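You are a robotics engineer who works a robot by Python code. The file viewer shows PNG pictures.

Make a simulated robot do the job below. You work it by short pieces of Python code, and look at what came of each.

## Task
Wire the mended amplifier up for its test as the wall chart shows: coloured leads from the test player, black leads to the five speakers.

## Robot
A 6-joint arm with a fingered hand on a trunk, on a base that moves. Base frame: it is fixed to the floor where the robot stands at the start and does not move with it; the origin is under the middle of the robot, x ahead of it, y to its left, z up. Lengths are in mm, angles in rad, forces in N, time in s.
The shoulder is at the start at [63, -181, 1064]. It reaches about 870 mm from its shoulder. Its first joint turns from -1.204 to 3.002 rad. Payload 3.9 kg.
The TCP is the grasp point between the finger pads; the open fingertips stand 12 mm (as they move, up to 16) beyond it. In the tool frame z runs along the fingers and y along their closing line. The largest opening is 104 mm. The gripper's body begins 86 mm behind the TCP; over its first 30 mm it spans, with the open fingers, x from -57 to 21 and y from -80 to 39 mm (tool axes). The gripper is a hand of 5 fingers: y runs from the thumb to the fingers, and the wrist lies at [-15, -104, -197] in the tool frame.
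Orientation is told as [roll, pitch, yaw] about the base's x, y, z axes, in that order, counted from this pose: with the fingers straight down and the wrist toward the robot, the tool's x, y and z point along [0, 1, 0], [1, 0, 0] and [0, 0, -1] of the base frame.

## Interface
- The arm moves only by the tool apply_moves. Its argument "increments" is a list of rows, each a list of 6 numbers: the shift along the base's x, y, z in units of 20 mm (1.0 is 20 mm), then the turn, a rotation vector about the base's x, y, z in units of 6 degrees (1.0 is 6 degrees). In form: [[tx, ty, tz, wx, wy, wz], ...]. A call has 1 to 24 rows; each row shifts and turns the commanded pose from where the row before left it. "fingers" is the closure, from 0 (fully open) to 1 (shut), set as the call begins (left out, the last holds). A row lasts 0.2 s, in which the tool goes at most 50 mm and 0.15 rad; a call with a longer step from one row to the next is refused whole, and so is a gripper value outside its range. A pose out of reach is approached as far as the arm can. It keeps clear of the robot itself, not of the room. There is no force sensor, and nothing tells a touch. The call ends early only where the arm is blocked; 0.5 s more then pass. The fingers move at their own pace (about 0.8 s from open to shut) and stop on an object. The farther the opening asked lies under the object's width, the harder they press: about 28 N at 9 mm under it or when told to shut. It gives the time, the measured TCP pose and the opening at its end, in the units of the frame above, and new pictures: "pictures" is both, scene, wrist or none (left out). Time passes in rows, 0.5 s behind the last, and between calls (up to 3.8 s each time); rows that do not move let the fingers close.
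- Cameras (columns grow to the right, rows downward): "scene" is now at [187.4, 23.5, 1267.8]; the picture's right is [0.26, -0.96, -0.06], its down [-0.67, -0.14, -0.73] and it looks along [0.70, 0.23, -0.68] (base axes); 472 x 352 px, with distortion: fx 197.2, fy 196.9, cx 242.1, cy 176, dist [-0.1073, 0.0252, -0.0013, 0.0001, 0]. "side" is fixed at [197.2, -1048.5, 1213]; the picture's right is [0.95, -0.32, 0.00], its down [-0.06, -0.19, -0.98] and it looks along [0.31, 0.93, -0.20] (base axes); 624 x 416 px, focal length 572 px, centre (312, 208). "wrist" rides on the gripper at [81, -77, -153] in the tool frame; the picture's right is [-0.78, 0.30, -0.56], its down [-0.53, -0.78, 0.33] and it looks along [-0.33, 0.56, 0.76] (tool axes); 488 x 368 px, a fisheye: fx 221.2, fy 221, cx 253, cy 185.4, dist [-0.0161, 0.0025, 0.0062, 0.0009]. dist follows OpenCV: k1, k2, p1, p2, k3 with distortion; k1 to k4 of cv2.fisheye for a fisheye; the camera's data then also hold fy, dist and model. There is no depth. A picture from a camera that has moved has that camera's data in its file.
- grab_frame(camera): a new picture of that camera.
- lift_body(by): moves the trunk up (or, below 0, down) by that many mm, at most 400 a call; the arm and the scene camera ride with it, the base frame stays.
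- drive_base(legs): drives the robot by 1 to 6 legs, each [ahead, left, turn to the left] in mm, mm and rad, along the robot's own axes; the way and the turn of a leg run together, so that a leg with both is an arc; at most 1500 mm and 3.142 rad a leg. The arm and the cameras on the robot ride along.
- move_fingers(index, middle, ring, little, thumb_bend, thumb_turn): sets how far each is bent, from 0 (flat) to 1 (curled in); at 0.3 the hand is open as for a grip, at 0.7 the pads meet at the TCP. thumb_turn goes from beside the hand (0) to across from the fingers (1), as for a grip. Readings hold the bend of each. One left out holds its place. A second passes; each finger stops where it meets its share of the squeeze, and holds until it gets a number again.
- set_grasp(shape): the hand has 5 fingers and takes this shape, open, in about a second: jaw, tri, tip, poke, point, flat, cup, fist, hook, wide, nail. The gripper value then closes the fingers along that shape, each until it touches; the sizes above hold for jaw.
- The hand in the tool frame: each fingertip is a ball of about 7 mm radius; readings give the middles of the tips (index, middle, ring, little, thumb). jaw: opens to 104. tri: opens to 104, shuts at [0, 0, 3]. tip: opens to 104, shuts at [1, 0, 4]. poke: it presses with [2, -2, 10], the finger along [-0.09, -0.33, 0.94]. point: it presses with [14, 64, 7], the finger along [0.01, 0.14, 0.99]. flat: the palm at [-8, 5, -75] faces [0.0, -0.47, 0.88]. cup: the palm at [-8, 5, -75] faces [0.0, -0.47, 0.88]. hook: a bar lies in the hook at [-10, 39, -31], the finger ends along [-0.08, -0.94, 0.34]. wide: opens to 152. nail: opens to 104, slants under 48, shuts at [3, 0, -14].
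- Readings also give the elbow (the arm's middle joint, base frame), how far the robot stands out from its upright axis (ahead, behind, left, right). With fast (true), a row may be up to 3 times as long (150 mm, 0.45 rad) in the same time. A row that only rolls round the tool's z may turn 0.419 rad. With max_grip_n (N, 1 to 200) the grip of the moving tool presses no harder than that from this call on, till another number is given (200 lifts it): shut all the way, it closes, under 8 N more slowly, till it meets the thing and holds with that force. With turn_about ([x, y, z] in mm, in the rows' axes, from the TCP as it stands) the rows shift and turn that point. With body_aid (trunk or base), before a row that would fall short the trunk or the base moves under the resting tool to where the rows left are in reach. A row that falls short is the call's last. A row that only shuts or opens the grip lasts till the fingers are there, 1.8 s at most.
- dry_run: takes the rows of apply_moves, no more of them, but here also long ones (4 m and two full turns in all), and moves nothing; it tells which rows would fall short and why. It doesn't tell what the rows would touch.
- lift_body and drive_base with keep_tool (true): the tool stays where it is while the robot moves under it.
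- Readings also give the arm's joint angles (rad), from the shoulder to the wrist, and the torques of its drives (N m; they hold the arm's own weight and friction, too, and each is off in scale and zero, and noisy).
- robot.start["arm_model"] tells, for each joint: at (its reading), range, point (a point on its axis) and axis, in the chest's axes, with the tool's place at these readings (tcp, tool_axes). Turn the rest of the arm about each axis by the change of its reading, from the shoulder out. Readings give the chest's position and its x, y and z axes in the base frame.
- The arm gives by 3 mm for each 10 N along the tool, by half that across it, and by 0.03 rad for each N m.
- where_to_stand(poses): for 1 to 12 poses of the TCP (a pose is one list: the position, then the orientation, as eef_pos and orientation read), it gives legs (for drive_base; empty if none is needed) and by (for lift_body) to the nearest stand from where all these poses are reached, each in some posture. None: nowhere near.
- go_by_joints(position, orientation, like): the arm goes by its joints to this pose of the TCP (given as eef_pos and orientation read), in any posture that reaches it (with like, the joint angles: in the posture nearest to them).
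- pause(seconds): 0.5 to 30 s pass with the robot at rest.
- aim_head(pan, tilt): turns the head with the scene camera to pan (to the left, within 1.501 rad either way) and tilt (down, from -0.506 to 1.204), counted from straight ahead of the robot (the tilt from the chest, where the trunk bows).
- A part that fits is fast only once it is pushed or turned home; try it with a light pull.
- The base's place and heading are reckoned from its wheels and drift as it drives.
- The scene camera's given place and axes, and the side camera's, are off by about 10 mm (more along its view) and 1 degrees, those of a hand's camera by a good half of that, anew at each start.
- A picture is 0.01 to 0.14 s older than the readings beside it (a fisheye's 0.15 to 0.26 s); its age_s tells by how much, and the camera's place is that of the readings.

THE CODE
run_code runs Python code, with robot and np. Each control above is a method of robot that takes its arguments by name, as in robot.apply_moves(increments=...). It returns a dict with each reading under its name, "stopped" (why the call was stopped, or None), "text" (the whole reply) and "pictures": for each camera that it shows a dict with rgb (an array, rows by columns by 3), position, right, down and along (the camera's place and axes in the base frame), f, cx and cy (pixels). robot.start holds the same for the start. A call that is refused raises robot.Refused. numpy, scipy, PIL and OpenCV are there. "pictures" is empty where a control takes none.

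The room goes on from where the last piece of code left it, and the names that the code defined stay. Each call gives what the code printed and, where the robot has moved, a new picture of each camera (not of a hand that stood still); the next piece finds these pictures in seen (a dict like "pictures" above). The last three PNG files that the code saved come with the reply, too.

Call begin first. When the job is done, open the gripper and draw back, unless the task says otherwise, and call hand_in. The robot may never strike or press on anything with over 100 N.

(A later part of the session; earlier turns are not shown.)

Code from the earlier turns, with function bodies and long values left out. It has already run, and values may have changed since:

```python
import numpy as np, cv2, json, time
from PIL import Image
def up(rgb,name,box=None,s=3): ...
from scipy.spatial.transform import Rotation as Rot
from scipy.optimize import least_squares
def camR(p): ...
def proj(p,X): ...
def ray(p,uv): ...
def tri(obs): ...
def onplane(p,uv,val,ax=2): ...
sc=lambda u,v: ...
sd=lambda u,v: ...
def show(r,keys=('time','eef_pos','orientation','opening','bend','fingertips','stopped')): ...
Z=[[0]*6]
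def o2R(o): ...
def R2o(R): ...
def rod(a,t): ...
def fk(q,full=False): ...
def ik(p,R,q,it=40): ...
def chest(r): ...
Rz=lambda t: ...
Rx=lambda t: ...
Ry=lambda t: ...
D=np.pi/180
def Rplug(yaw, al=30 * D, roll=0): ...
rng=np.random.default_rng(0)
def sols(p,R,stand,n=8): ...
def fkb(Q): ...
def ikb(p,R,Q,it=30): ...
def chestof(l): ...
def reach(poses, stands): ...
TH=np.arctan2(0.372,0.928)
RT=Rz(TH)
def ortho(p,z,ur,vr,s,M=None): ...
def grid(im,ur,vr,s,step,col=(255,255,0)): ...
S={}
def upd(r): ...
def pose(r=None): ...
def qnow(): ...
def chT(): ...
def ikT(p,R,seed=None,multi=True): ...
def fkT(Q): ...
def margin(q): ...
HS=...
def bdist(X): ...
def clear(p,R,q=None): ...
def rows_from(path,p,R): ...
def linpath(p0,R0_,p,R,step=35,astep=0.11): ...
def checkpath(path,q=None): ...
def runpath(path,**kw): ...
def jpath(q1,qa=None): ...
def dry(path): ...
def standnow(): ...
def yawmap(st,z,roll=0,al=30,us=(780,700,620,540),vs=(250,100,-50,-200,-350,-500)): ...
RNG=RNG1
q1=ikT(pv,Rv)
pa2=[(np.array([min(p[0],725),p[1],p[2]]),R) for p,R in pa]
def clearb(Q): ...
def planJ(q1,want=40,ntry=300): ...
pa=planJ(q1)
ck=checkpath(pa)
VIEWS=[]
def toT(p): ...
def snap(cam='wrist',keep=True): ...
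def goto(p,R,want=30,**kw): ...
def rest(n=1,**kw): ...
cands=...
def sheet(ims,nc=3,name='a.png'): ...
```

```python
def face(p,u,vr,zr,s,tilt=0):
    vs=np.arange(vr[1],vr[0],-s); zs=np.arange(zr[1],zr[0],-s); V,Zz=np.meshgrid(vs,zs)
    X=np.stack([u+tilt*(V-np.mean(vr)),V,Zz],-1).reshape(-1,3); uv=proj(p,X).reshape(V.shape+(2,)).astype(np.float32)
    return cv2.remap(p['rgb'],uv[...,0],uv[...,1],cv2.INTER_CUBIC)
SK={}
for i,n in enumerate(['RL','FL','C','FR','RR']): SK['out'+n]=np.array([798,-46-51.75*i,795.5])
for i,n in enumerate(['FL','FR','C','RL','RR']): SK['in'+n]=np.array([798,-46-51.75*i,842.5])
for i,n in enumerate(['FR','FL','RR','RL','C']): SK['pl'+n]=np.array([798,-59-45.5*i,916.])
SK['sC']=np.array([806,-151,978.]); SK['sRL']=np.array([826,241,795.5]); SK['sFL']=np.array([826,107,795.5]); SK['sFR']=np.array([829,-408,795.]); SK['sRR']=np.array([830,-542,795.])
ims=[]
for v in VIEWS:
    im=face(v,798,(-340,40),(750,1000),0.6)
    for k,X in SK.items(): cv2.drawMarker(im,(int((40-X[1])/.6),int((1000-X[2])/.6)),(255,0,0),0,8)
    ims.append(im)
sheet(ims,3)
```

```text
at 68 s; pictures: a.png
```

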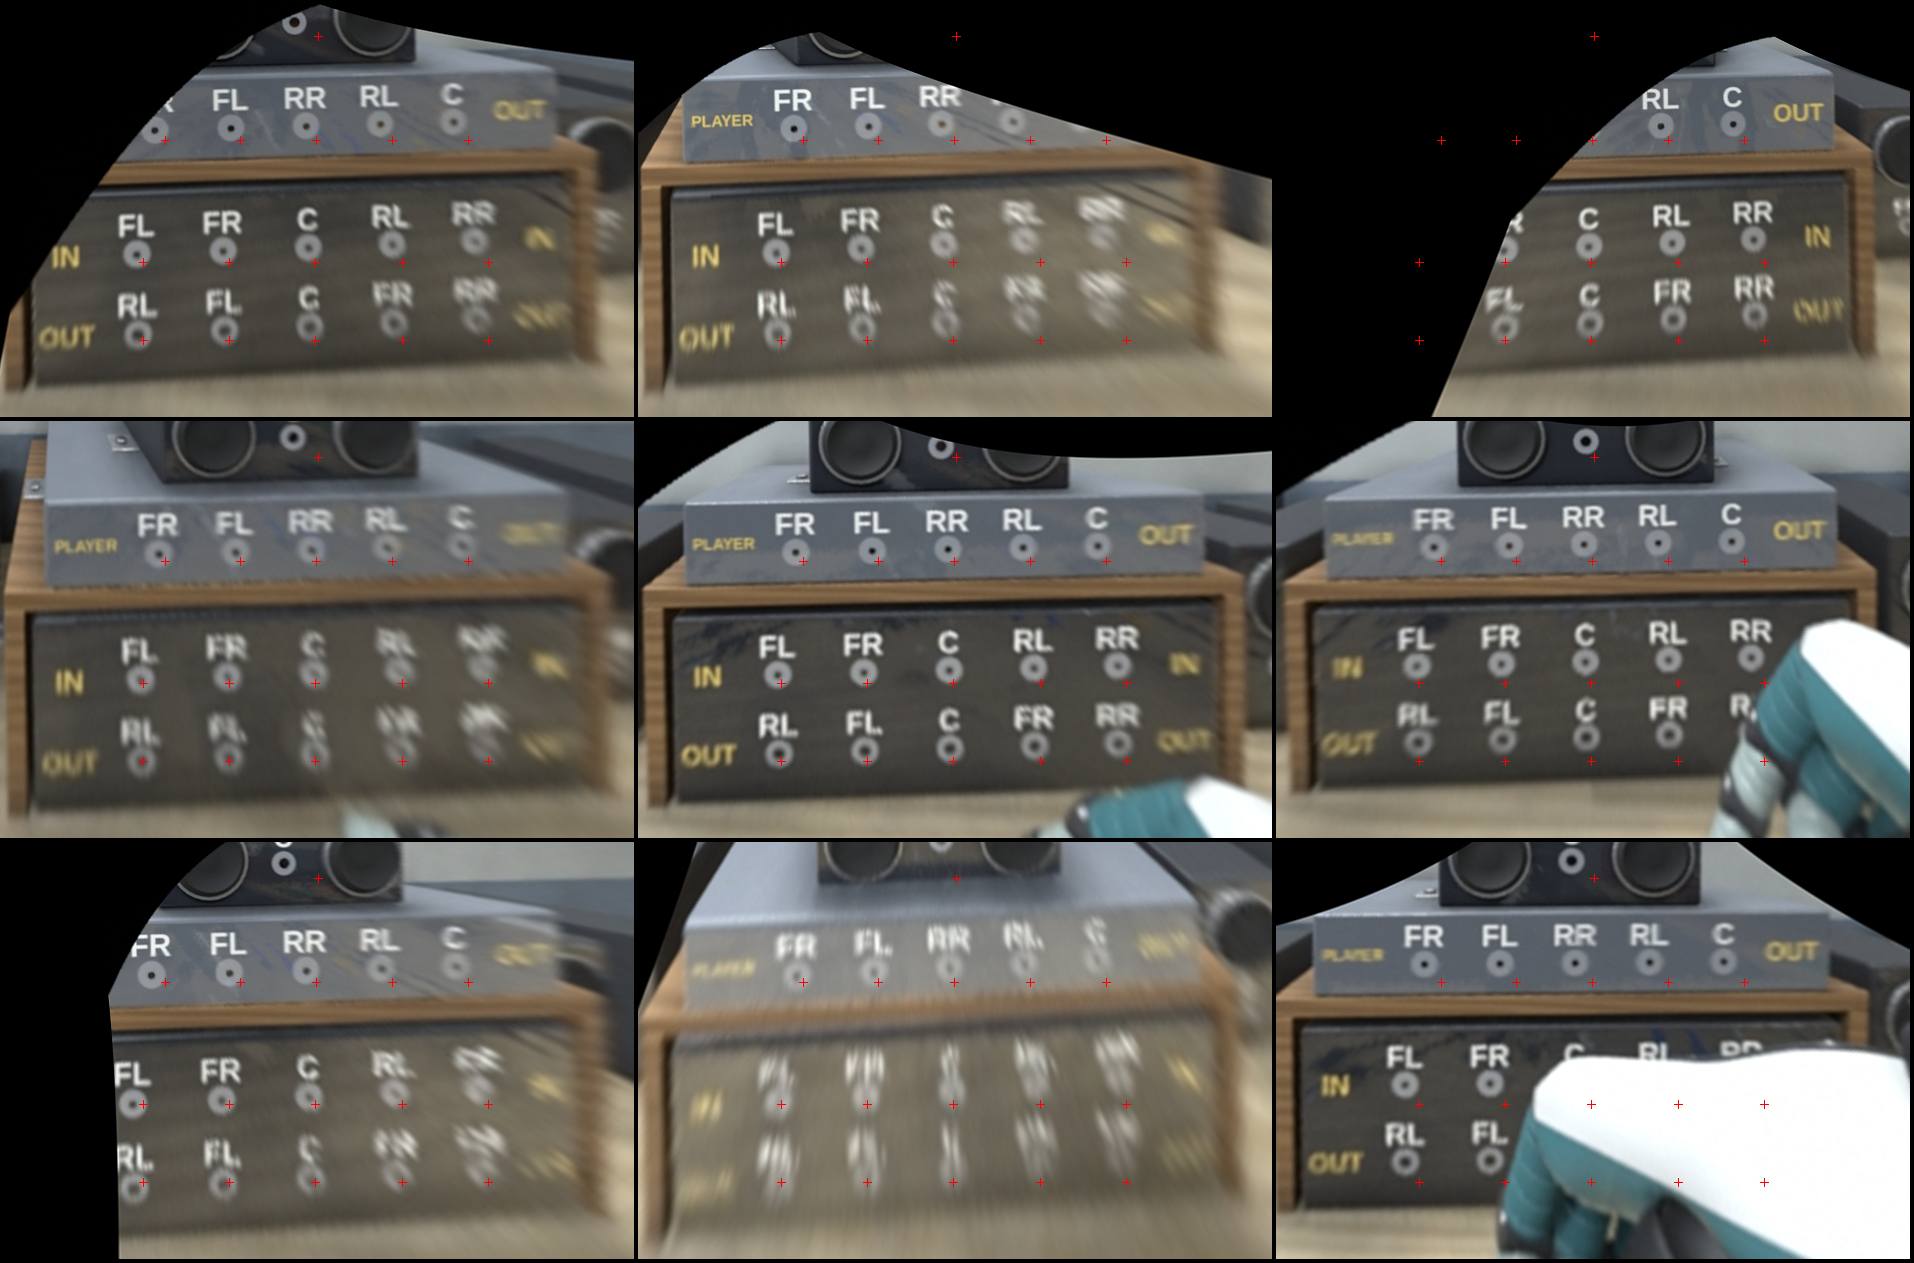

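```python
from scipy import ndimage as ndi
# hand mask in wrist picture
HM=np.zeros((368,488),np.uint8); cv2.fillPoly(HM,[np.array([(250,205),(262,172),(290,142),(325,124),(355,128),(400,160),(455,200),(488,200),(488,368),(385,368),(388,318),(345,265),(290,284),(232,268),(232,235),(262,232),(275,222)])],1)
yy,xx=np.mgrid[:368,:488]; HM[np.hypot(xx-253,yy-185.4)>238]=1
def ringcoarse(p,X,hole,rad=14):
    s=0.5; w=rad+11; g=face(p,X[0],(X[1]-w,X[1]+w),(X[2]-w,X[2]+w),s).mean(2).astype(np.float32)
    y,x=np.mgrid[-20:21,-20:21]*s; r=np.hypot(x,y); T=ndi.gaussian_filter(((r<8)&(r>hole)).astype(np.float32),2)
    m=cv2.matchTemplate(g,T,cv2.TM_CCOEFF_NORMED); _,sc_,_,l=cv2.minMaxLoc(m)
    return np.array([X[0],X[1]+w-(l[0]+20)*s,X[2]+w-(l[1]+20)*s]),sc_
def ringfit(p,X,hole,mask=None,sig=0.75,Ro=8.):
    c=proj(p,X)[0]; H,W=p['rgb'].shape[:2]
    th=np.linspace(0,6.28,16); e=proj(p,X+np.stack([0*th,13*np.cos(th),13*np.sin(th)],1))
    x0,y0=np.floor(e.min(0)-3).astype(int); x1,y1=np.ceil(e.max(0)+3).astype(int)
    if x0<0 or y0<0 or x1>=W or y1>=H or (x1-x0)*(y1-y0)>5000: return None
    if p['cam']=='wrist' and HM[int(c[1]),int(c[0])]: return None
    ss=4; gy,gx=np.mgrid[0:(y1-y0)*ss,0:(x1-x0)*ss]; uv=np.stack([x0+(gx+.5)/ss-.5,y0+(gy+.5)/ss-.5],-1)
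    Y=onplane(p,uv.reshape(-1,2),X[0],0).reshape(uv.shape[:2]+(3,))[...,1:]-X[1:]
    pool=lambda a:a.reshape(y1-y0,ss,x1-x0,ss).mean((1,3))
    Yv,Yz=pool(Y[...,0]),pool(Y[...,1]); use=(np.hypot(Yv,Yz)<12.5)&(Yz<7)
    if p['cam']=='wrist':
        if (HM[y0:y1,x0:x1][use]>0).mean()>0.1: return None
    if mask is not None: use&=~mask[y0:y1,x0:x1]
    if use.sum()<15: return None
    I=p['rgb'][y0:y1,x0:x1].astype(float).mean(2)[use]
    def res(d,ret=False):
        r=np.hypot(Y[...,0]-d[0],Y[...,1]-d[1]); bl=lambda a:pool(ndi.gaussian_filter(a,sig*ss*0.92,mode='nearest'))[use]
        A=np.stack([np.ones(use.sum()),bl(np.clip((Ro-r)/0.6+.5,0,1)),bl(np.clip((hole-r)/0.6+.5,0,1)),bl(np.clip(Y[...,1]-d[1]-9.5,0,1))],1)
        k=np.linalg.lstsq(A,I,rcond=1e-3)[0]
        return (A@k-I) if not ret else k
    o=least_squares(res,[0.1,0.1],diff_step=None,x_scale=1,method='lm',max_nfev=40) if 0 else least_squares(lambda d:res(d-100),[100.,100.],diff_step=1e-3,max_nfev=15)
    d=o.x-100; k=res(d,True); rms=np.sqrt(np.mean(o.fun**2))
    if k[1]<15 or np.hypot(*d)>5: return None
    return proj(p,X+[0,d[0],d[1]])[0],rms/k[1],d,int(use.sum())
holeof=lambda k:3.4 if k[0] in 'os' else 2.0
OBS=[]
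t=time.time()
for v in VIEWS:
    if v['id']==7: continue
    for k,X in SK.items():
        c=proj(v,X)[0]
        if not(5<c[0]<483 and 5<c[1]<363): continue
        X1,s_=ringcoarse(v,X+[0,6,8],holeof(k),11)
        if s_<0.5: continue
        f=ringfit(v,X1,holeof(k))
        if f and f[1]<0.2: OBS.append((v['id'],k,f[0],f[1],f[3]))
print(len(OBS),time.time()-t); print([(o[0],o[1],round(o[3],2),o[4]) for o in OBS][::4])
# nominal hand-eye from picture data
v=VIEWS[0]; HE_R=Rot.from_matrix([w['tR'].T@camR(w).T for w in VIEWS]).mean().as_matrix(); HE_t=np.mean([w['tR'].T@(w['position']-w['tp']) for w in VIEWS],0); print(HE_R,HE_t)
def adj(p,x):
    q=dict(p); Rm=camR(p).T; q['position']=p['position']+Rm@x[:3]; Rn=Rm@Rot.from_rotvec(x[3:6]/1000).as_matrix(); q['right'],q['down'],q['along']=Rn.T; return q
keys=sorted({o[1] for o in OBS if sum(o2[1]==o[1] for o2 in OBS)>=2}); OB=[o for o in OBS if o[1] in keys]
def resBA(x):
    out=[]
    for i in sorted({o[0] for o in OB}):
        oo=[o for o in OB if o[0]==i]; q=adj(VIEWS[i],x[:6])
        out.append((proj(q,[x[6+3*keys.index(o[1]):9+3*keys.index(o[1])] for o in oo])-[o[2] for o in oo]).ravel())
    return np.concatenate(out+[x[:3]/30,x[3:6]/50])
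o=least_squares(resBA,np.r_[np.zeros(6),np.concatenate([SK[k] for k in keys])],loss='soft_l1',f_scale=0.5)
print(o.x[:6],np.sqrt(np.mean(o.fun**2)),np.median(np.abs(o.fun)))
for i,k in enumerate(keys): print(k,o.x[6+3*i:9+3*i])
```

```text
112 5.586405992507935
[(0, 'outRL', np.float64(0.08), 180), (0, 'outRR', np.float64(0.09), 96), (0, 'inRL', np.float64(0.05), 203), (0, 'plRL', np.float64(0.07), 435), (1, 'outFL', np.float64(0.07), 138), (1, 'inFL', np.float64(0.05), 325), (1, 'inRR', np.float64(0.1), 76), (1, 'sFL', np.float64(0.1), 141), (2, 'outRR', np.float64(0.1), 185), (2, 'plRL', np.float64(0.13), 1575), (3, 'outFL', np.float64(0.06), 84), (3, 'inFL', np.float64(0.05), 145), (3, 'inRR', np.float64(0.06), 58), (3, 'plRL', np.float64(0.08), 125), (4, 'outRL', np.float64(0.06), 195), (4, 'inFL', np.float64(0.04), 289), (4, 'inRR', np.float64(0.04), 164), (4, 'plRL', np.float64(0.08), 373), (4, 'sRR', np.float64(0.04), 28), (5, 'outFR', np.float64(0.07), 173), (5, 'inRL', np.float64(0.05), 258), (5, 'plRL', np.float64(0.09), 481), (6, 'outC', np.float64(0.1), 109), (6, 'inC', np.float64(0.06), 187), (6, 'plFL', np.float64(0.12), 782), (6, 'sC', np.float64(0.04), 822), (8, 'plFR', np.float64(0.06), 359), (8, 'plC', np.float64(0.06), 249)]
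[[-0.78 -0.53 -0.33]
 [ 0.3  -0.78  0.56]
 [-0.56  0.33  0.76]] [  81.19  -75.53 -151.83]
[ -0.51   5.41   6.37 -10.28 -11.65   0.7 ] 0.5355874323938277 0.27252054023344385
inC [ 800.   -141.99  841.32]
inFL [798.84 -38.29 839.94]
inFR [799.48 -90.3  840.43]
inRL [ 800.73 -193.29  841.97]
inRR [ 801.67 -244.05  842.37]
outC [ 800.16 -142.01  793.71]
outFL [799.41 -90.29 793.05]
outFR [ 800.94 -193.44  794.37]
outRL [798.79 -38.38 792.23]
outRR [ 801.74 -243.84  796.03]
plC [ 800.38 -231.84  915.72]
plFL [799.56 -96.31 914.07]
plFR [798.92 -50.15 913.57]
plRL [ 799.94 -187.04  915.36]
plRR [ 800.16 -142.17  914.48]
sC [ 809.23 -141.11  976.86]
sFL [825.52 118.06 792.27]
sFR [ 834.63 -398.02  795.02]
at 68 s; pictures: none, as the robot has not moved
```

```python
xh=o.x[:6].copy()
for i,k in enumerate(keys): SK[k]=o.x[6+3*i:9+3*i].copy()
SK['sRL']=SK['sFL']+[-2,134,0]; SK['sRR']=SK['sFR']+[2,-134,0]
def detect(q,names=None,rad=6,thr=0.16):
    out=[]
    for k in (names or SK):
        X=SK[k]; c=proj(q,X)[0]
        if not(5<c[0]<483 and 5<c[1]<363) or HM[int(c[1]),int(c[0])]: continue
        d=X-q['position']
        if d[0]/np.linalg.norm(d)<0.22: continue
        if rad>0:
            X,s_=ringcoarse(q,X,holeof(k),rad)
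            if s_<0.45: continue
        f=ringfit(q,X,holeof(k))
        if f and f[1]<thr: out.append((k,f[0],f[1],f[3]))
    return out
OBS=[(v['id'],)+d for v in VIEWS for d in detect(adj(v,xh))]
print(len(OBS))
ON=['RL','FL','C','FR','RR'];IN=['FL','FR','C','RL','RR'];PN=['FR','FL','RR','RL','C']
def grid_model(g):
    o=g[:3]; R=Rot.from_rotvec(g[3:6]/1000).as_matrix(); M={}
    for i in range(5):
        M['out'+ON[i]]=[0,(2-i)*g[6],0]; M['in'+IN[i]]=[0,(2-i)*g[6],g[7]]; M['pl'+PN[i]]=[g[8],g[9]+(2-i)*g[10],g[11]]
    M['sC']=g[12:15]; M['sFL']=g[15:18]; M['sFR']=g[18:21]; M['sRL']=g[21:24]; M['sRR']=g[24:27]
    return {k:o+R@np.array(m,float) for k,m in M.items()}
g0=np.r_[800,-142,794,0,0,0,51.6,47.5,0,0,45.4,121,9,0,183,27,260,0,30,-256,0,27,394,0,30,-390,0.]
def BA(OBS,sp=1.0,sr=3.0):
    ids=sorted({o[0] for o in OBS}); by={i:[o for o in OBS if o[0]==i] for i in ids}
    def f(x):
        M=grid_model(x[6:33]); out=[]
        for j,i in enumerate(ids):
            q=adj(adj(VIEWS[i],x[:6]),x[33+6*j:39+6*j]); out.append((proj(q,[M[o[1]] for o in by[i]])-[o[2] for o in by[i]]).ravel()/0.2)
        n=x[33:].reshape(-1,6)
        return np.concatenate(out+[(n[:,:3]/sp).ravel(),(n[:,3:]/sr).ravel(),x[:3]/6,x[3:6]/12,(x[6:33]-g0)/20])
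    o=least_squares(f,np.r_[xh,g0,np.zeros(6*len(ids))],loss='soft_l1',f_scale=1.5)
    e=o.fun[:2*len(OBS)]*0.2; print('rms',np.sqrt(np.mean(e**2)),np.median(abs(e))); print('he',o.x[:6]); print('g',o.x[6:33])
    sd=np.sqrt(np.diag(np.linalg.inv(o.jac.T@o.jac))); print('sd',sd[:18])
    for j,i in enumerate(ids): print(i,len(by[i]),o.x[33+6*j:39+6*j])
    return o
o=BA(OBS)
```

```text
128
rms 0.07792856745079584 0.03808500023833972
he [ -0.84   4.87   5.5  -12.9  -10.76  -1.29]
g [ 800.39 -141.27  793.72   -0.83   -0.48   22.27   51.82   47.69   -0.15   -0.02   45.86  121.32    9.91   -0.11  182.86   30.18  259.12   -0.28   30.46
 -260.11   -0.57   29.65  392.1     0.1    29.85 -393.03    0.66]
sd [0.77 1.24 2.3  1.86 2.9  3.94 0.92 0.83 2.36 1.97 2.64 4.48 0.25 0.28 0.18 0.09 0.22 0.64]
0 16 [-0.3   0.25  0.29 -1.15 -0.59 -0.81]
1 14 [0.25 0.63 0.27 0.87 1.17 1.03]
2 11 [ 1.11 -0.58 -0.37  1.19  0.12 -1.03]
3 17 [ 0.1   0.06 -0.19  0.4  -0.76  0.99]
4 17 [-1.33 -0.62 -0.95  0.44 -0.32  0.33]
5 15 [ 0.06 -0.11 -0.74  0.83 -1.13 -1.16]
6 14 [-0.75  0.43  0.84 -1.94 -0.28  0.92]
7 13 [ 0.34  0.02  0.32 -0.74  1.45 -0.33]
8 11 [ 0.32  0.02  0.58 -0.7  -0.19 -0.04]
at 68 s; pictures: none, as the robot has not moved
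```

```python
xh=o.x[:6].copy(); g=o.x[6:33].copy()
def reframe(dth):
    global RT,TH
    M=Rz(-dth); TH+=dth; RT=Rz(TH)
    for v in VIEWS:
        for k in('position','right','down','along','tp','tR'): v[k]=M@v[k]
    return M
M=reframe(g[5]/1000); g[:3]=M@g[:3]; g[3:6]=0; g0=g.copy(); SK=grid_model(g)
for k in SK: print(k,SK[k])
def pnp(q,det,sp=1.0,sr=2.0):
    X=np.array([SK[d[0]] for d in det]).reshape(-1,3); U=np.array([d[1] for d in det]).reshape(-1,2)
    if not len(det): return q,np.zeros(6),0
    o=least_squares(lambda x:np.r_[((proj(adj(q,x),X)-U)/0.12).ravel(),x[:3]/sp,x[3:]/sr],np.zeros(6),loss='soft_l1',f_scale=1.5)
    return adj(q,o.x),o.x,np.sqrt(np.mean(o.fun[:-6]**2))*0.12
def loc(v,rad=5,sp=1.0,sr=2.0,names=None,verb=False):
    q=adj(v,xh); det=detect(q,names,rad); q2,x,e=pnp(q,det,sp,sr); q2['det']=det; q2['dx']=x
    if verb: print('loc',v.get('id'),len(det),x,round(e,2))
    return q2
LV=[loc(v,verb=True) for v in VIEWS]
def top(p,z,ur,vr,s):
    us=np.arange(ur[1],ur[0],-s); vs=np.arange(vr[1],vr[0],-s); V,U=np.meshgrid(vs,us)
    uv=proj(p,np.stack([U,V,np.full_like(U,z,dtype=float)],-1).reshape(-1,3)).reshape(U.shape+(2,)).astype(np.float32)
    im=cv2.remap(p['rgb'],uv[...,0],uv[...,1],cv2.INTER_CUBIC)
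    m=cv2.remap(1-HM if p['cam']=='wrist' else np.ones(p['rgb'].shape[:2],np.uint8),uv[...,0],uv[...,1],cv2.INTER_NEAREST)>0
    return im,m
for a,b in ((0,4),(1,8),(2,5),(4,8),(0,5),(6,5)):
    sc_=[]; zs=np.arange(752,768,0.5)
    for z in zs:
        A,ma=top(LV[a],z,(725,785),(-300,20),1.); B,mb=top(LV[b],z,(725,785),(-300,20),1.); m=ndi.binary_erosion(ma&mb,iterations=5)
        hp=lambda I:(lambda g:ndi.gaussian_filter(g,1)-ndi.gaussian_filter(g,4))(I.mean(2))
        sc_.append(np.corrcoef(hp(A)[m],hp(B)[m])[0,1] if m.sum()>100 else 0)
    i=np.argmax(sc_); print(a,b,zs[i],round(sc_[i],2))
sheet([top(LV[i],766,(440,830),(-620,320),0.6)[0] for i in (8,5)],1)
```

```text
outRL [797.05 -55.41 793.72]
inFL [797.05 -55.41 841.41]
plFR [796.9  -67.35 915.05]
outFL [ 797.05 -107.23  793.72]
inFR [ 797.05 -107.23  841.41]
plFL [ 796.9  -113.21  915.05]
outC [ 797.05 -159.05  793.72]
inC [ 797.05 -159.05  841.41]
plRR [ 796.9  -159.07  915.05]
outFR [ 797.05 -210.87  793.72]
inRL [ 797.05 -210.87  841.41]
plRL [ 796.9  -204.93  915.05]
outRR [ 797.05 -262.7   793.72]
inRR [ 797.05 -262.7   841.41]
plC [ 796.9  -250.79  915.05]
sC [ 806.96 -159.16  976.59]
sFL [827.23 100.07 793.44]
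sFR [ 827.51 -419.16  793.15]
sRL [826.7  233.05 793.83]
sRR [ 826.9  -552.08  794.38]
loc 0 16 [-0.27  0.11  0.31 -1.67 -0.75 -0.92] 0.11
loc 1 14 [0.23 0.45 0.21 0.01 1.21 1.07] 0.07
loc 2 11 [ 1.09 -0.73 -0.28  0.28  0.14 -1.16] 0.06
loc 3 17 [ 0.12 -0.19 -0.15 -0.37 -0.92  1.28] 0.07
loc 4 17 [-1.28 -0.86 -0.99 -0.53 -0.53  0.67] 0.04
loc 5 15 [ 0.21 -0.19 -0.72  0.43 -1.73 -0.69] 0.05
loc 6 14 [-0.82  0.23  0.88 -2.76 -0.12  0.51] 0.08
loc 7 13 [ 0.39 -0.28  0.41 -1.64  1.08 -0.31] 0.13
loc 8 11 [ 0.52  0.08  0.56 -0.25 -0.87  0.32] 0.05
0 4 762.0 0.92
1 8 762.0 0.97
2 5 762.0 0.91
4 8 762.0 0.98
0 5 762.0 0.93
6 5 762.0 0.96
at 68 s; pictures: a.png
```

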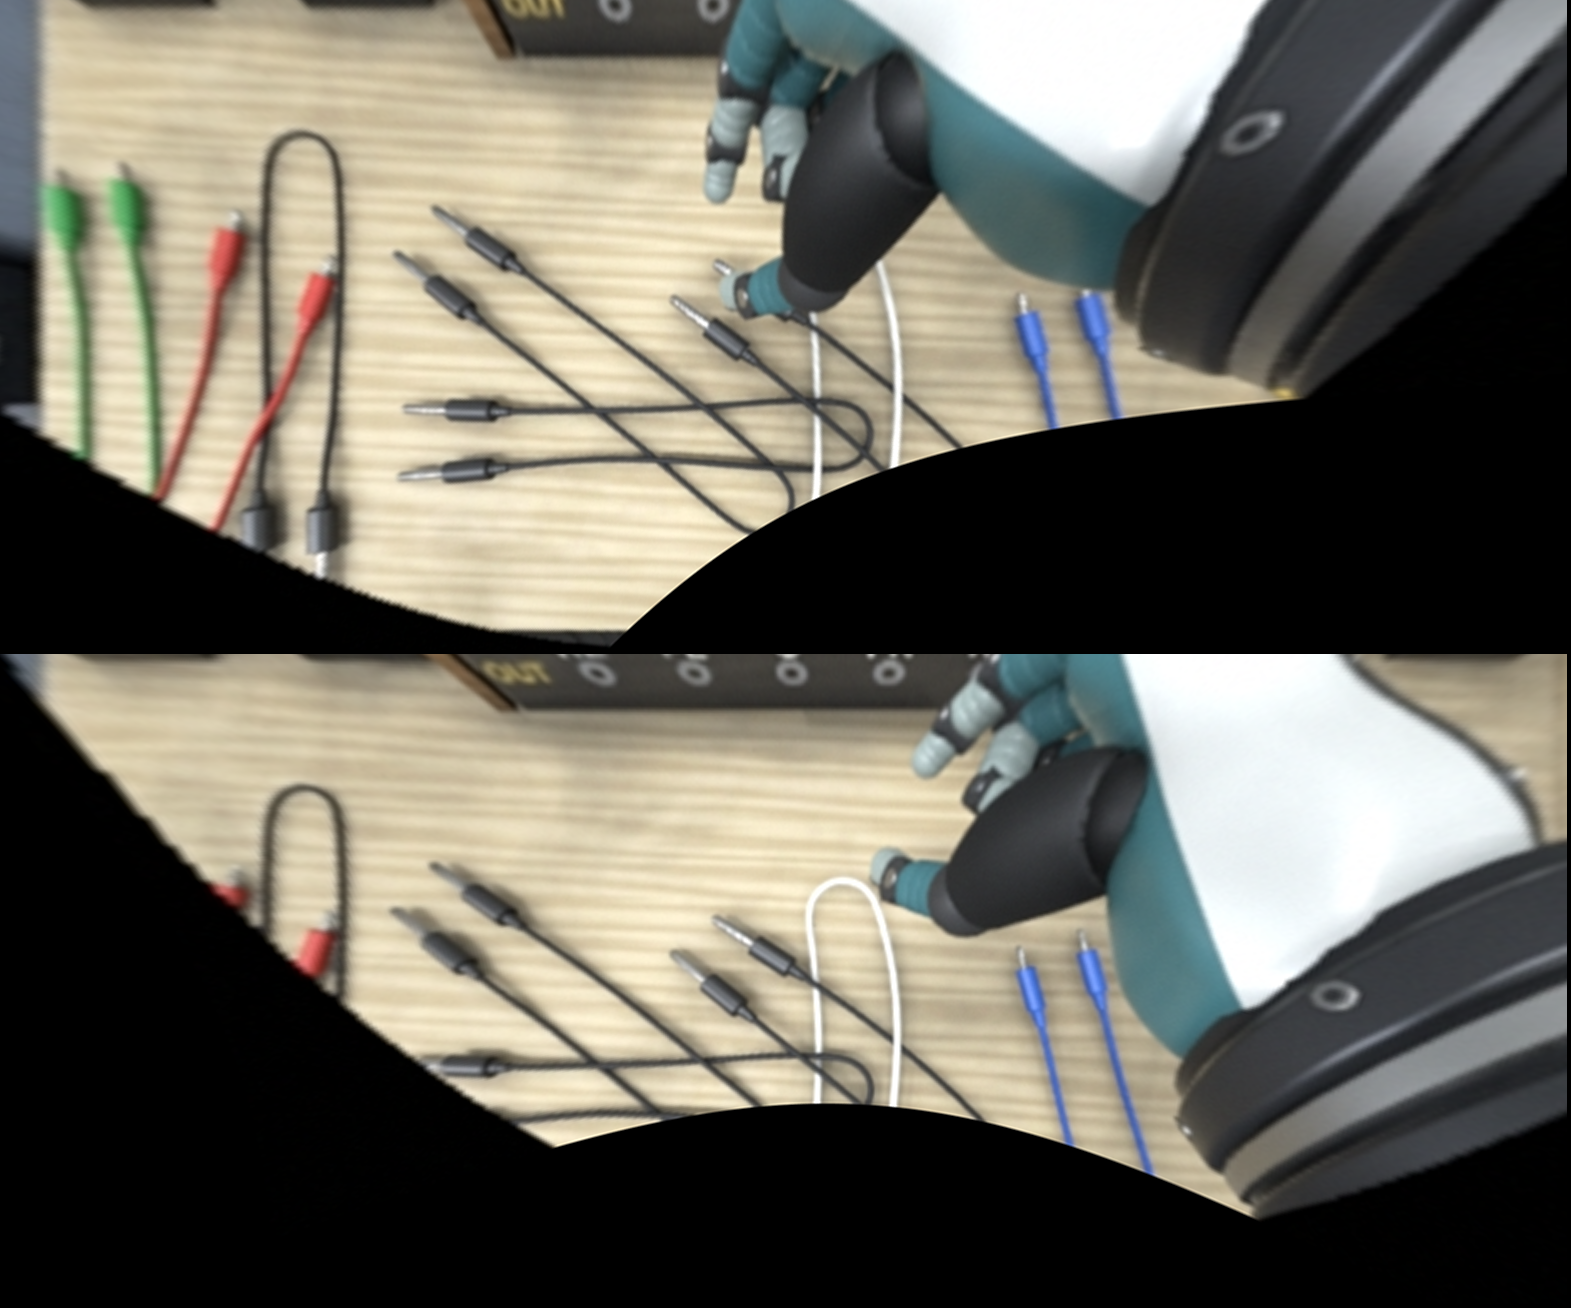

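```python
ZT=762.
BOX=[((440,1100),(-625,298),(700,761)),((794,1020),(-345,26),(760,884)),((796,1000),(-315,-3),(880,942)),((805,930),(-245,-72),(940,1013)),
 ((825,940),(60,275),(760,895)),((825,940),(-595,-380),(760,895)),((1030,1300),(-2000,2000),(0,3000)),((-800,1100),(-1200,-620),(700,860))]
def camgoto(c,yaw,al,roll):
    R=Rplug(yaw*D,al*D,roll*D); p=np.array(c,float)-R@HE_t; q=ikT(p,R)
    if q is None or margin(q)<0.04 or clear(p,R,q)[0]<10 or p[2]<790: print('skip',c,p,q); return None
    r=goto(p,R)
    if r is None or r['stopped']: return None
    rest(2); return snap()
new=[]
for c,y,a,ro in [([590,-60,930],90,-10,0),([560,-130,930],110,-15,0),([600,-190,930],60,-15,0),([600,-280,930],60,-20,0),([580,-380,960],70,-5,10),([600,120,940],100,-10,0),([560,200,960],120,0,0)]:
    v=camgoto(c,y,a,ro)
    if v: new.append(v['id'])
print(new)
sheet([VIEWS[i]['rgb'] for i in new],4)
```

```text
[9, 10, 11, 12, 13, 14, 15]
at 88 s; pictures: scene, wrist, side, a.png
```

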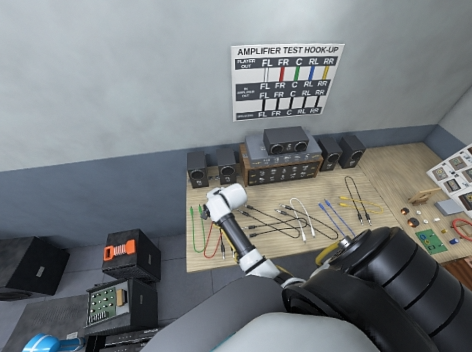

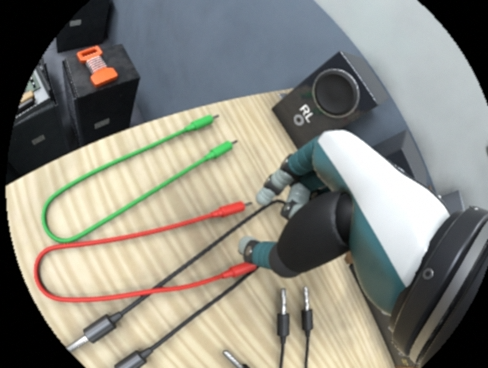

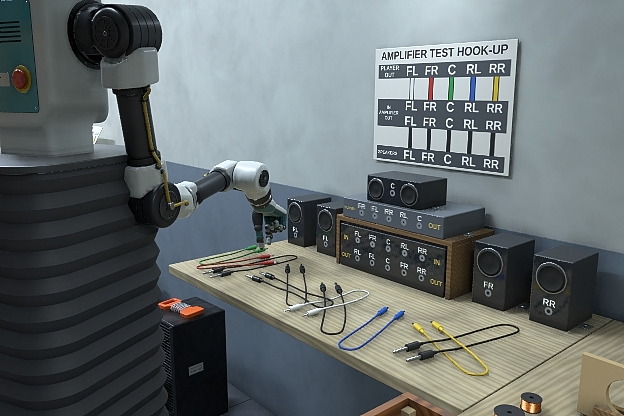

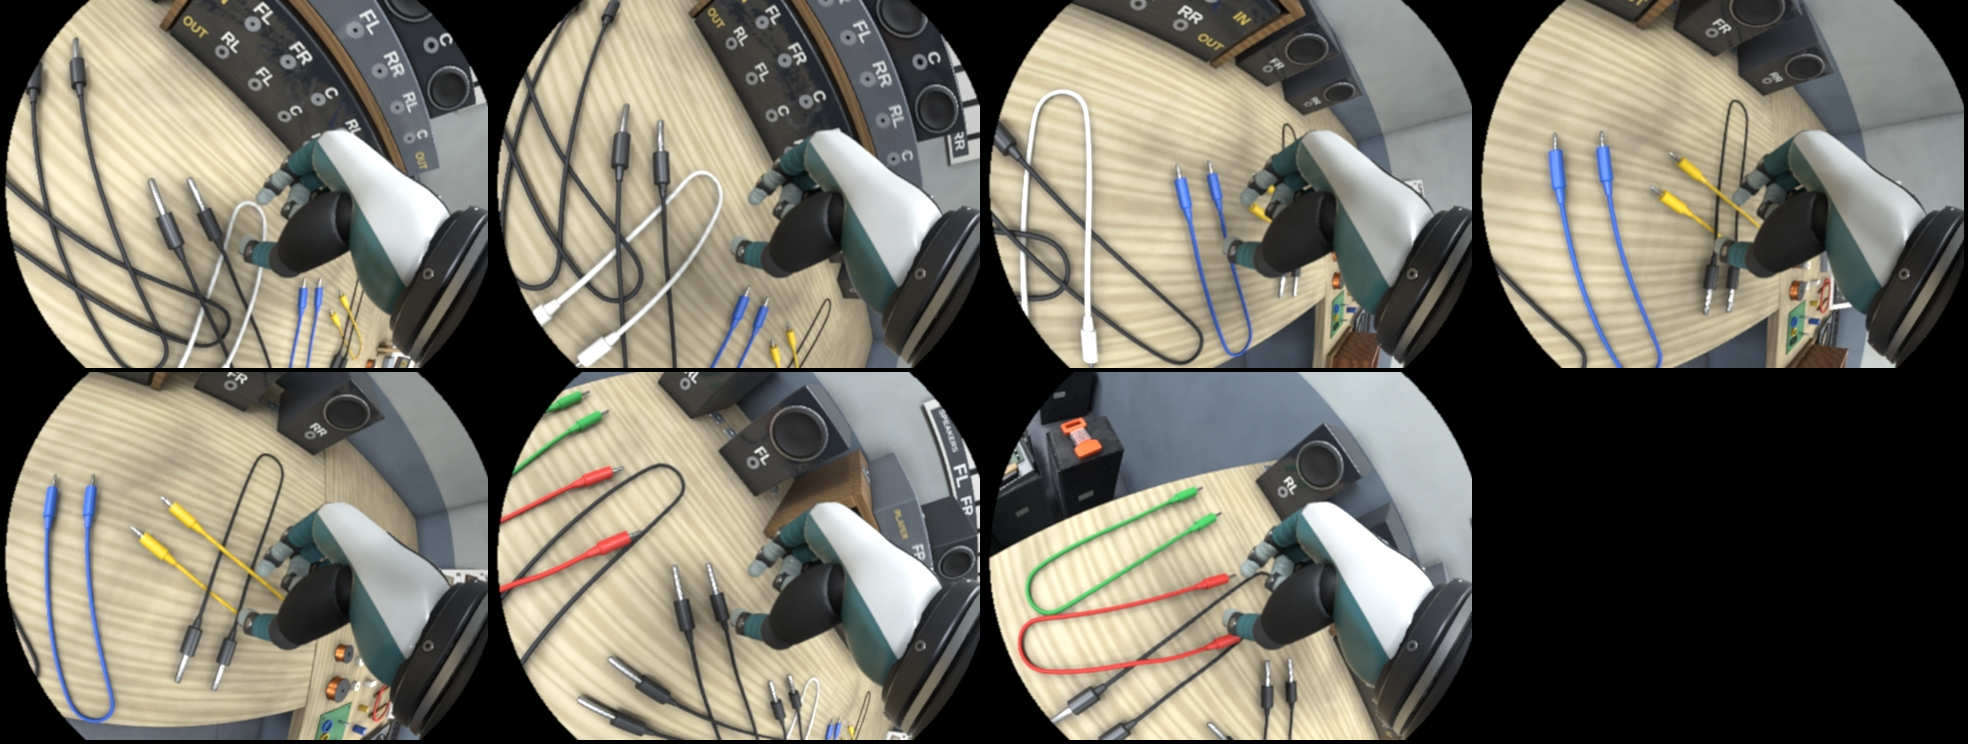

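```python
for i in new: OBS+=[(i,)+d for d in detect(adj(VIEWS[i],xh))]
o=BA(OBS,0.7,1.5)
def mosaic(vs,z,ur,vr,s):
    best=None
    for p in vs:
        im,m=top(p,z,ur,vr,s); us=np.arange(ur[1],ur[0],-s); v_=np.arange(vr[1],vr[0],-s); V,U=np.meshgrid(v_,us); c=p['position']
        d2=(U-c[0])**2+(V-c[1])**2+(z-c[2])**2; w=np.where(m,(c[2]-z)/d2**1.5,0)
        if best is None: best=im.copy(); bw=w
        else: k=w>bw; best[k]=im[k]; bw=np.maximum(w,bw)
    return best
LV=[loc(v) for v in VIEWS]
ur=(430,830);vr=(-630,310)
Image.fromarray(grid(mosaic(LV,766,ur,vr,0.5),ur,vr,0.5,50,(255,0,255))).save('a.png')
sheet([cv2.resize(VIEWS[10]['rgb'][90:200,100:200],None,fx=8,fy=8,interpolation=cv2.INTER_CUBIC),cv2.resize(VIEWS[12]['rgb'][115:225,55:155],None,fx=8,fy=8,interpolation=cv2.INTER_CUBIC)],2,'b.png')
```

```text
rms 0.08279379335203285 0.0430285372229946
he [ -0.93   4.97   6.12 -14.44 -10.37   1.38]
g [ 797.62 -159.43  791.98    0.49   -1.49   -2.56   52.02   48.     -0.21    0.01   46.    122.07    9.77   -0.04  183.91   30.49  260.55   -0.48   30.5
 -260.95   -0.32   30.18  394.41   -0.15   30.49 -396.15   -0.2 ]
sd [0.45 0.39 0.84 0.84 1.28 1.49 0.53 0.42 0.89 0.96 2.01 1.79 0.11 0.15 0.18 0.08 0.1  0.27]
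0 16 [-0.39  0.36  0.35 -1.21 -0.44 -1.09]
1 14 [-0.03  0.55  0.25  0.3   0.44  0.75]
2 11 [ 1.26 -0.81  0.12  1.66  0.54 -1.13]
3 17 [ 0.05 -0.05 -0.58  0.18 -0.62  0.8 ]
4 17 [-1.18 -0.49 -1.06  0.48 -0.03  0.12]
5 15 [ 0.23  0.09 -0.92  0.52 -0.51 -0.79]
6 14 [-0.85  0.61  0.7  -2.52  0.14  0.21]
7 13 [ 0.59 -0.28  0.22  0.04  0.93 -0.06]
8 11 [ 0.09  0.18  0.24 -0.14 -0.6   0.13]
9 11 [-0.06 -0.39  0.02  0.3  -0.45  1.15]
10 11 [ 0.15 -0.41  0.92  0.48 -0.04 -0.68]
11 3 [ 0.37  0.1  -0.65 -0.28  0.54  0.86]
12 2 [ 0.41 -0.22 -0.33  0.45  0.62  0.37]
13 2 [-0.37  0.2   0.18 -0.3  -0.14 -0.55]
14 1 [-0.14  0.37  0.17 -0.49 -0.16 -0.06]
15 1 [-0.2   0.17  0.1  -0.27 -0.3  -0.04]
at 88 s; pictures: a.png, b.png
```

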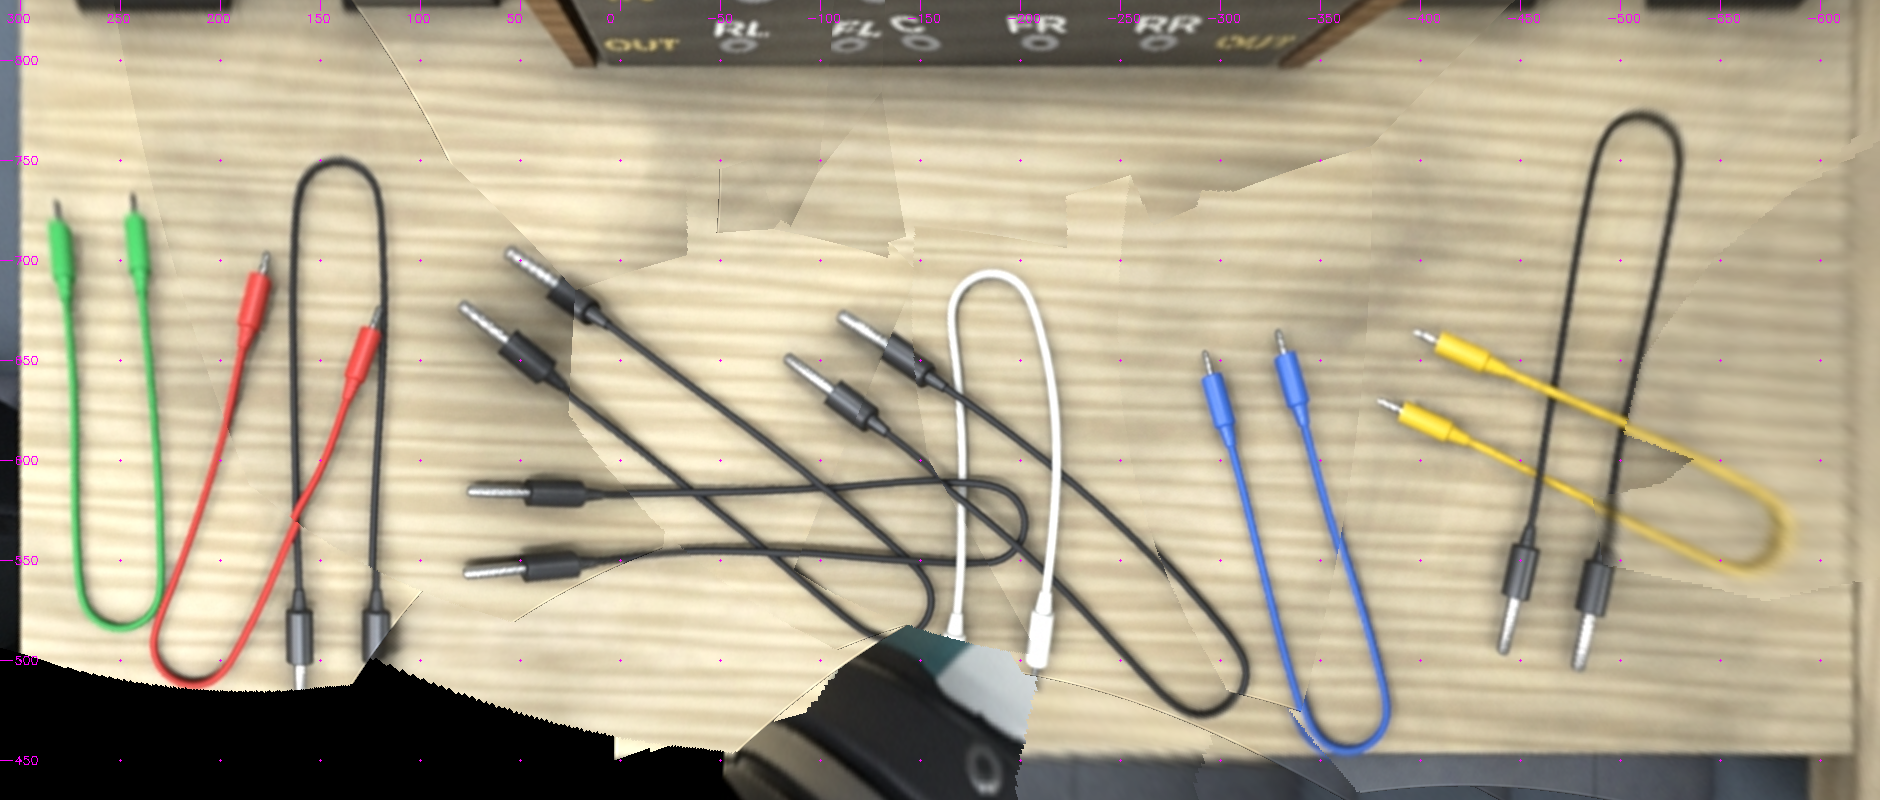

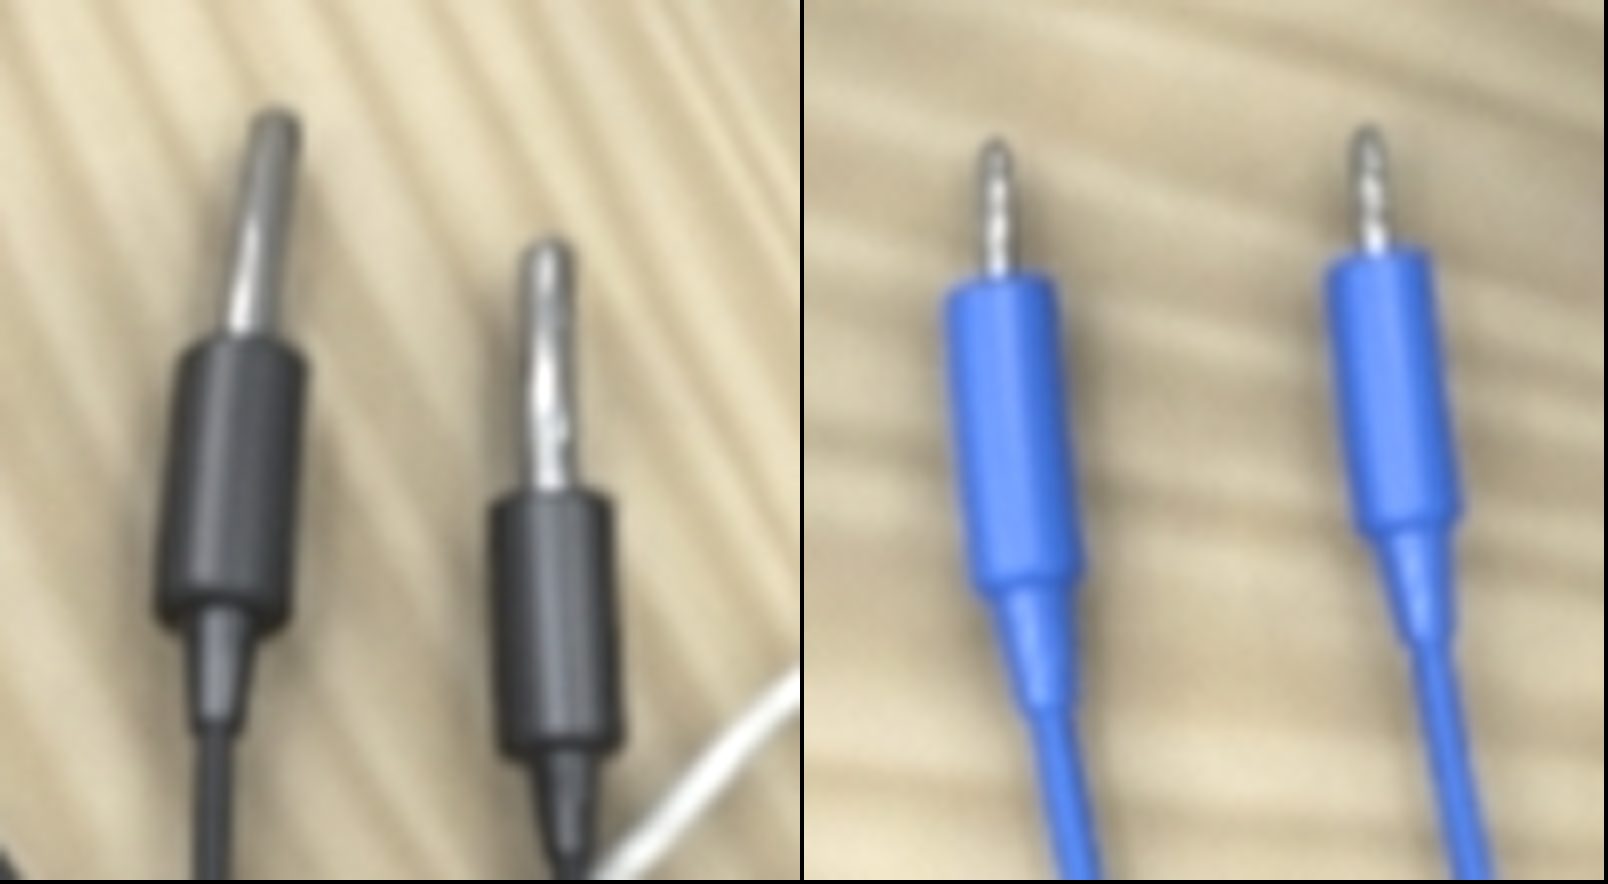

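```python
xh=o.x[:6].copy(); g=o.x[6:33].copy(); M=reframe(g[5]/1000); g[:3]=M@g[:3]; g[3:6]=0
g[2]=792; g[6:]=[52,48,0,0,46,122,10,0,184,30.4,260.7,0,30.4,-260.7,0,30.4,395,0,30.4,-395,0]; g0=g.copy(); SK=grid_model(g); ZT=760.
print(g[:3])
BOX[0]=((448,1100),(-625,302),(700,760))
LV=[loc(v) for v in VIEWS]
sv=snap('side'); 
det=[]
for k,X in SK.items():
    X1,s_=ringcoarse(sv,X+0,holeof(k),16)
    det.append((k,X1-X,round(s_,2)))
print(det)
im=face(sv,798,(-600,280),(750,1000),0.5)
for k,X in SK.items(): cv2.drawMarker(im,(int((280-X[1])/.5),int((1000-X[2])/.5)),(255,0,0),0,8)
Image.fromarray(im).save('a.png')
```

```text
[ 798.02 -157.39  792.  ]
[('outRL', array([ 0. , -5.5,  2.5]), 0.92), ('inFL', array([ 0. , -6. ,  2.5]), 0.91), ('plFR', array([ 0. , -5.5,  2. ]), 0.81), ('outFL', array([ 0., -5.,  2.]), 0.95), ('inFR', array([ 0., -5.,  2.]), 0.95), ('plFL', array([ 0. , -4.5,  1.5]), 0.78), ('outC', array([ 0. , -4. ,  1.5]), 0.94), ('inC', array([ 0. , -4.5,  1.5]), 0.94), ('plRR', array([ 0. , -4. ,  1.5]), 0.82), ('outFR', array([ 0. , -3.5,  1. ]), 0.94), ('inRL', array([ 0. , -3.5,  1. ]), 0.93), ('plRL', array([ 0. , -3.5,  1. ]), 0.85), ('outRR', array([ 0. , -2.5,  0.5]), 0.95), ('inRR', array([ 0. , -3. ,  0.5]), 0.95), ('plC', array([ 0., -3.,  1.]), 0.86), ('sC', array([ 0. , -4.5,  1.5]), 0.96), ('sFL', array([ 0. , -9.5,  4. ]), 0.93), ('sFR', array([ 0., -1., -1.]), 0.95), ('sRL', array([  0. , -12. ,   5.5]), 0.93), ('sRR', array([ 0. , -1.5, -2.5]), 0.93)]
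at 88 s; pictures: a.png
```

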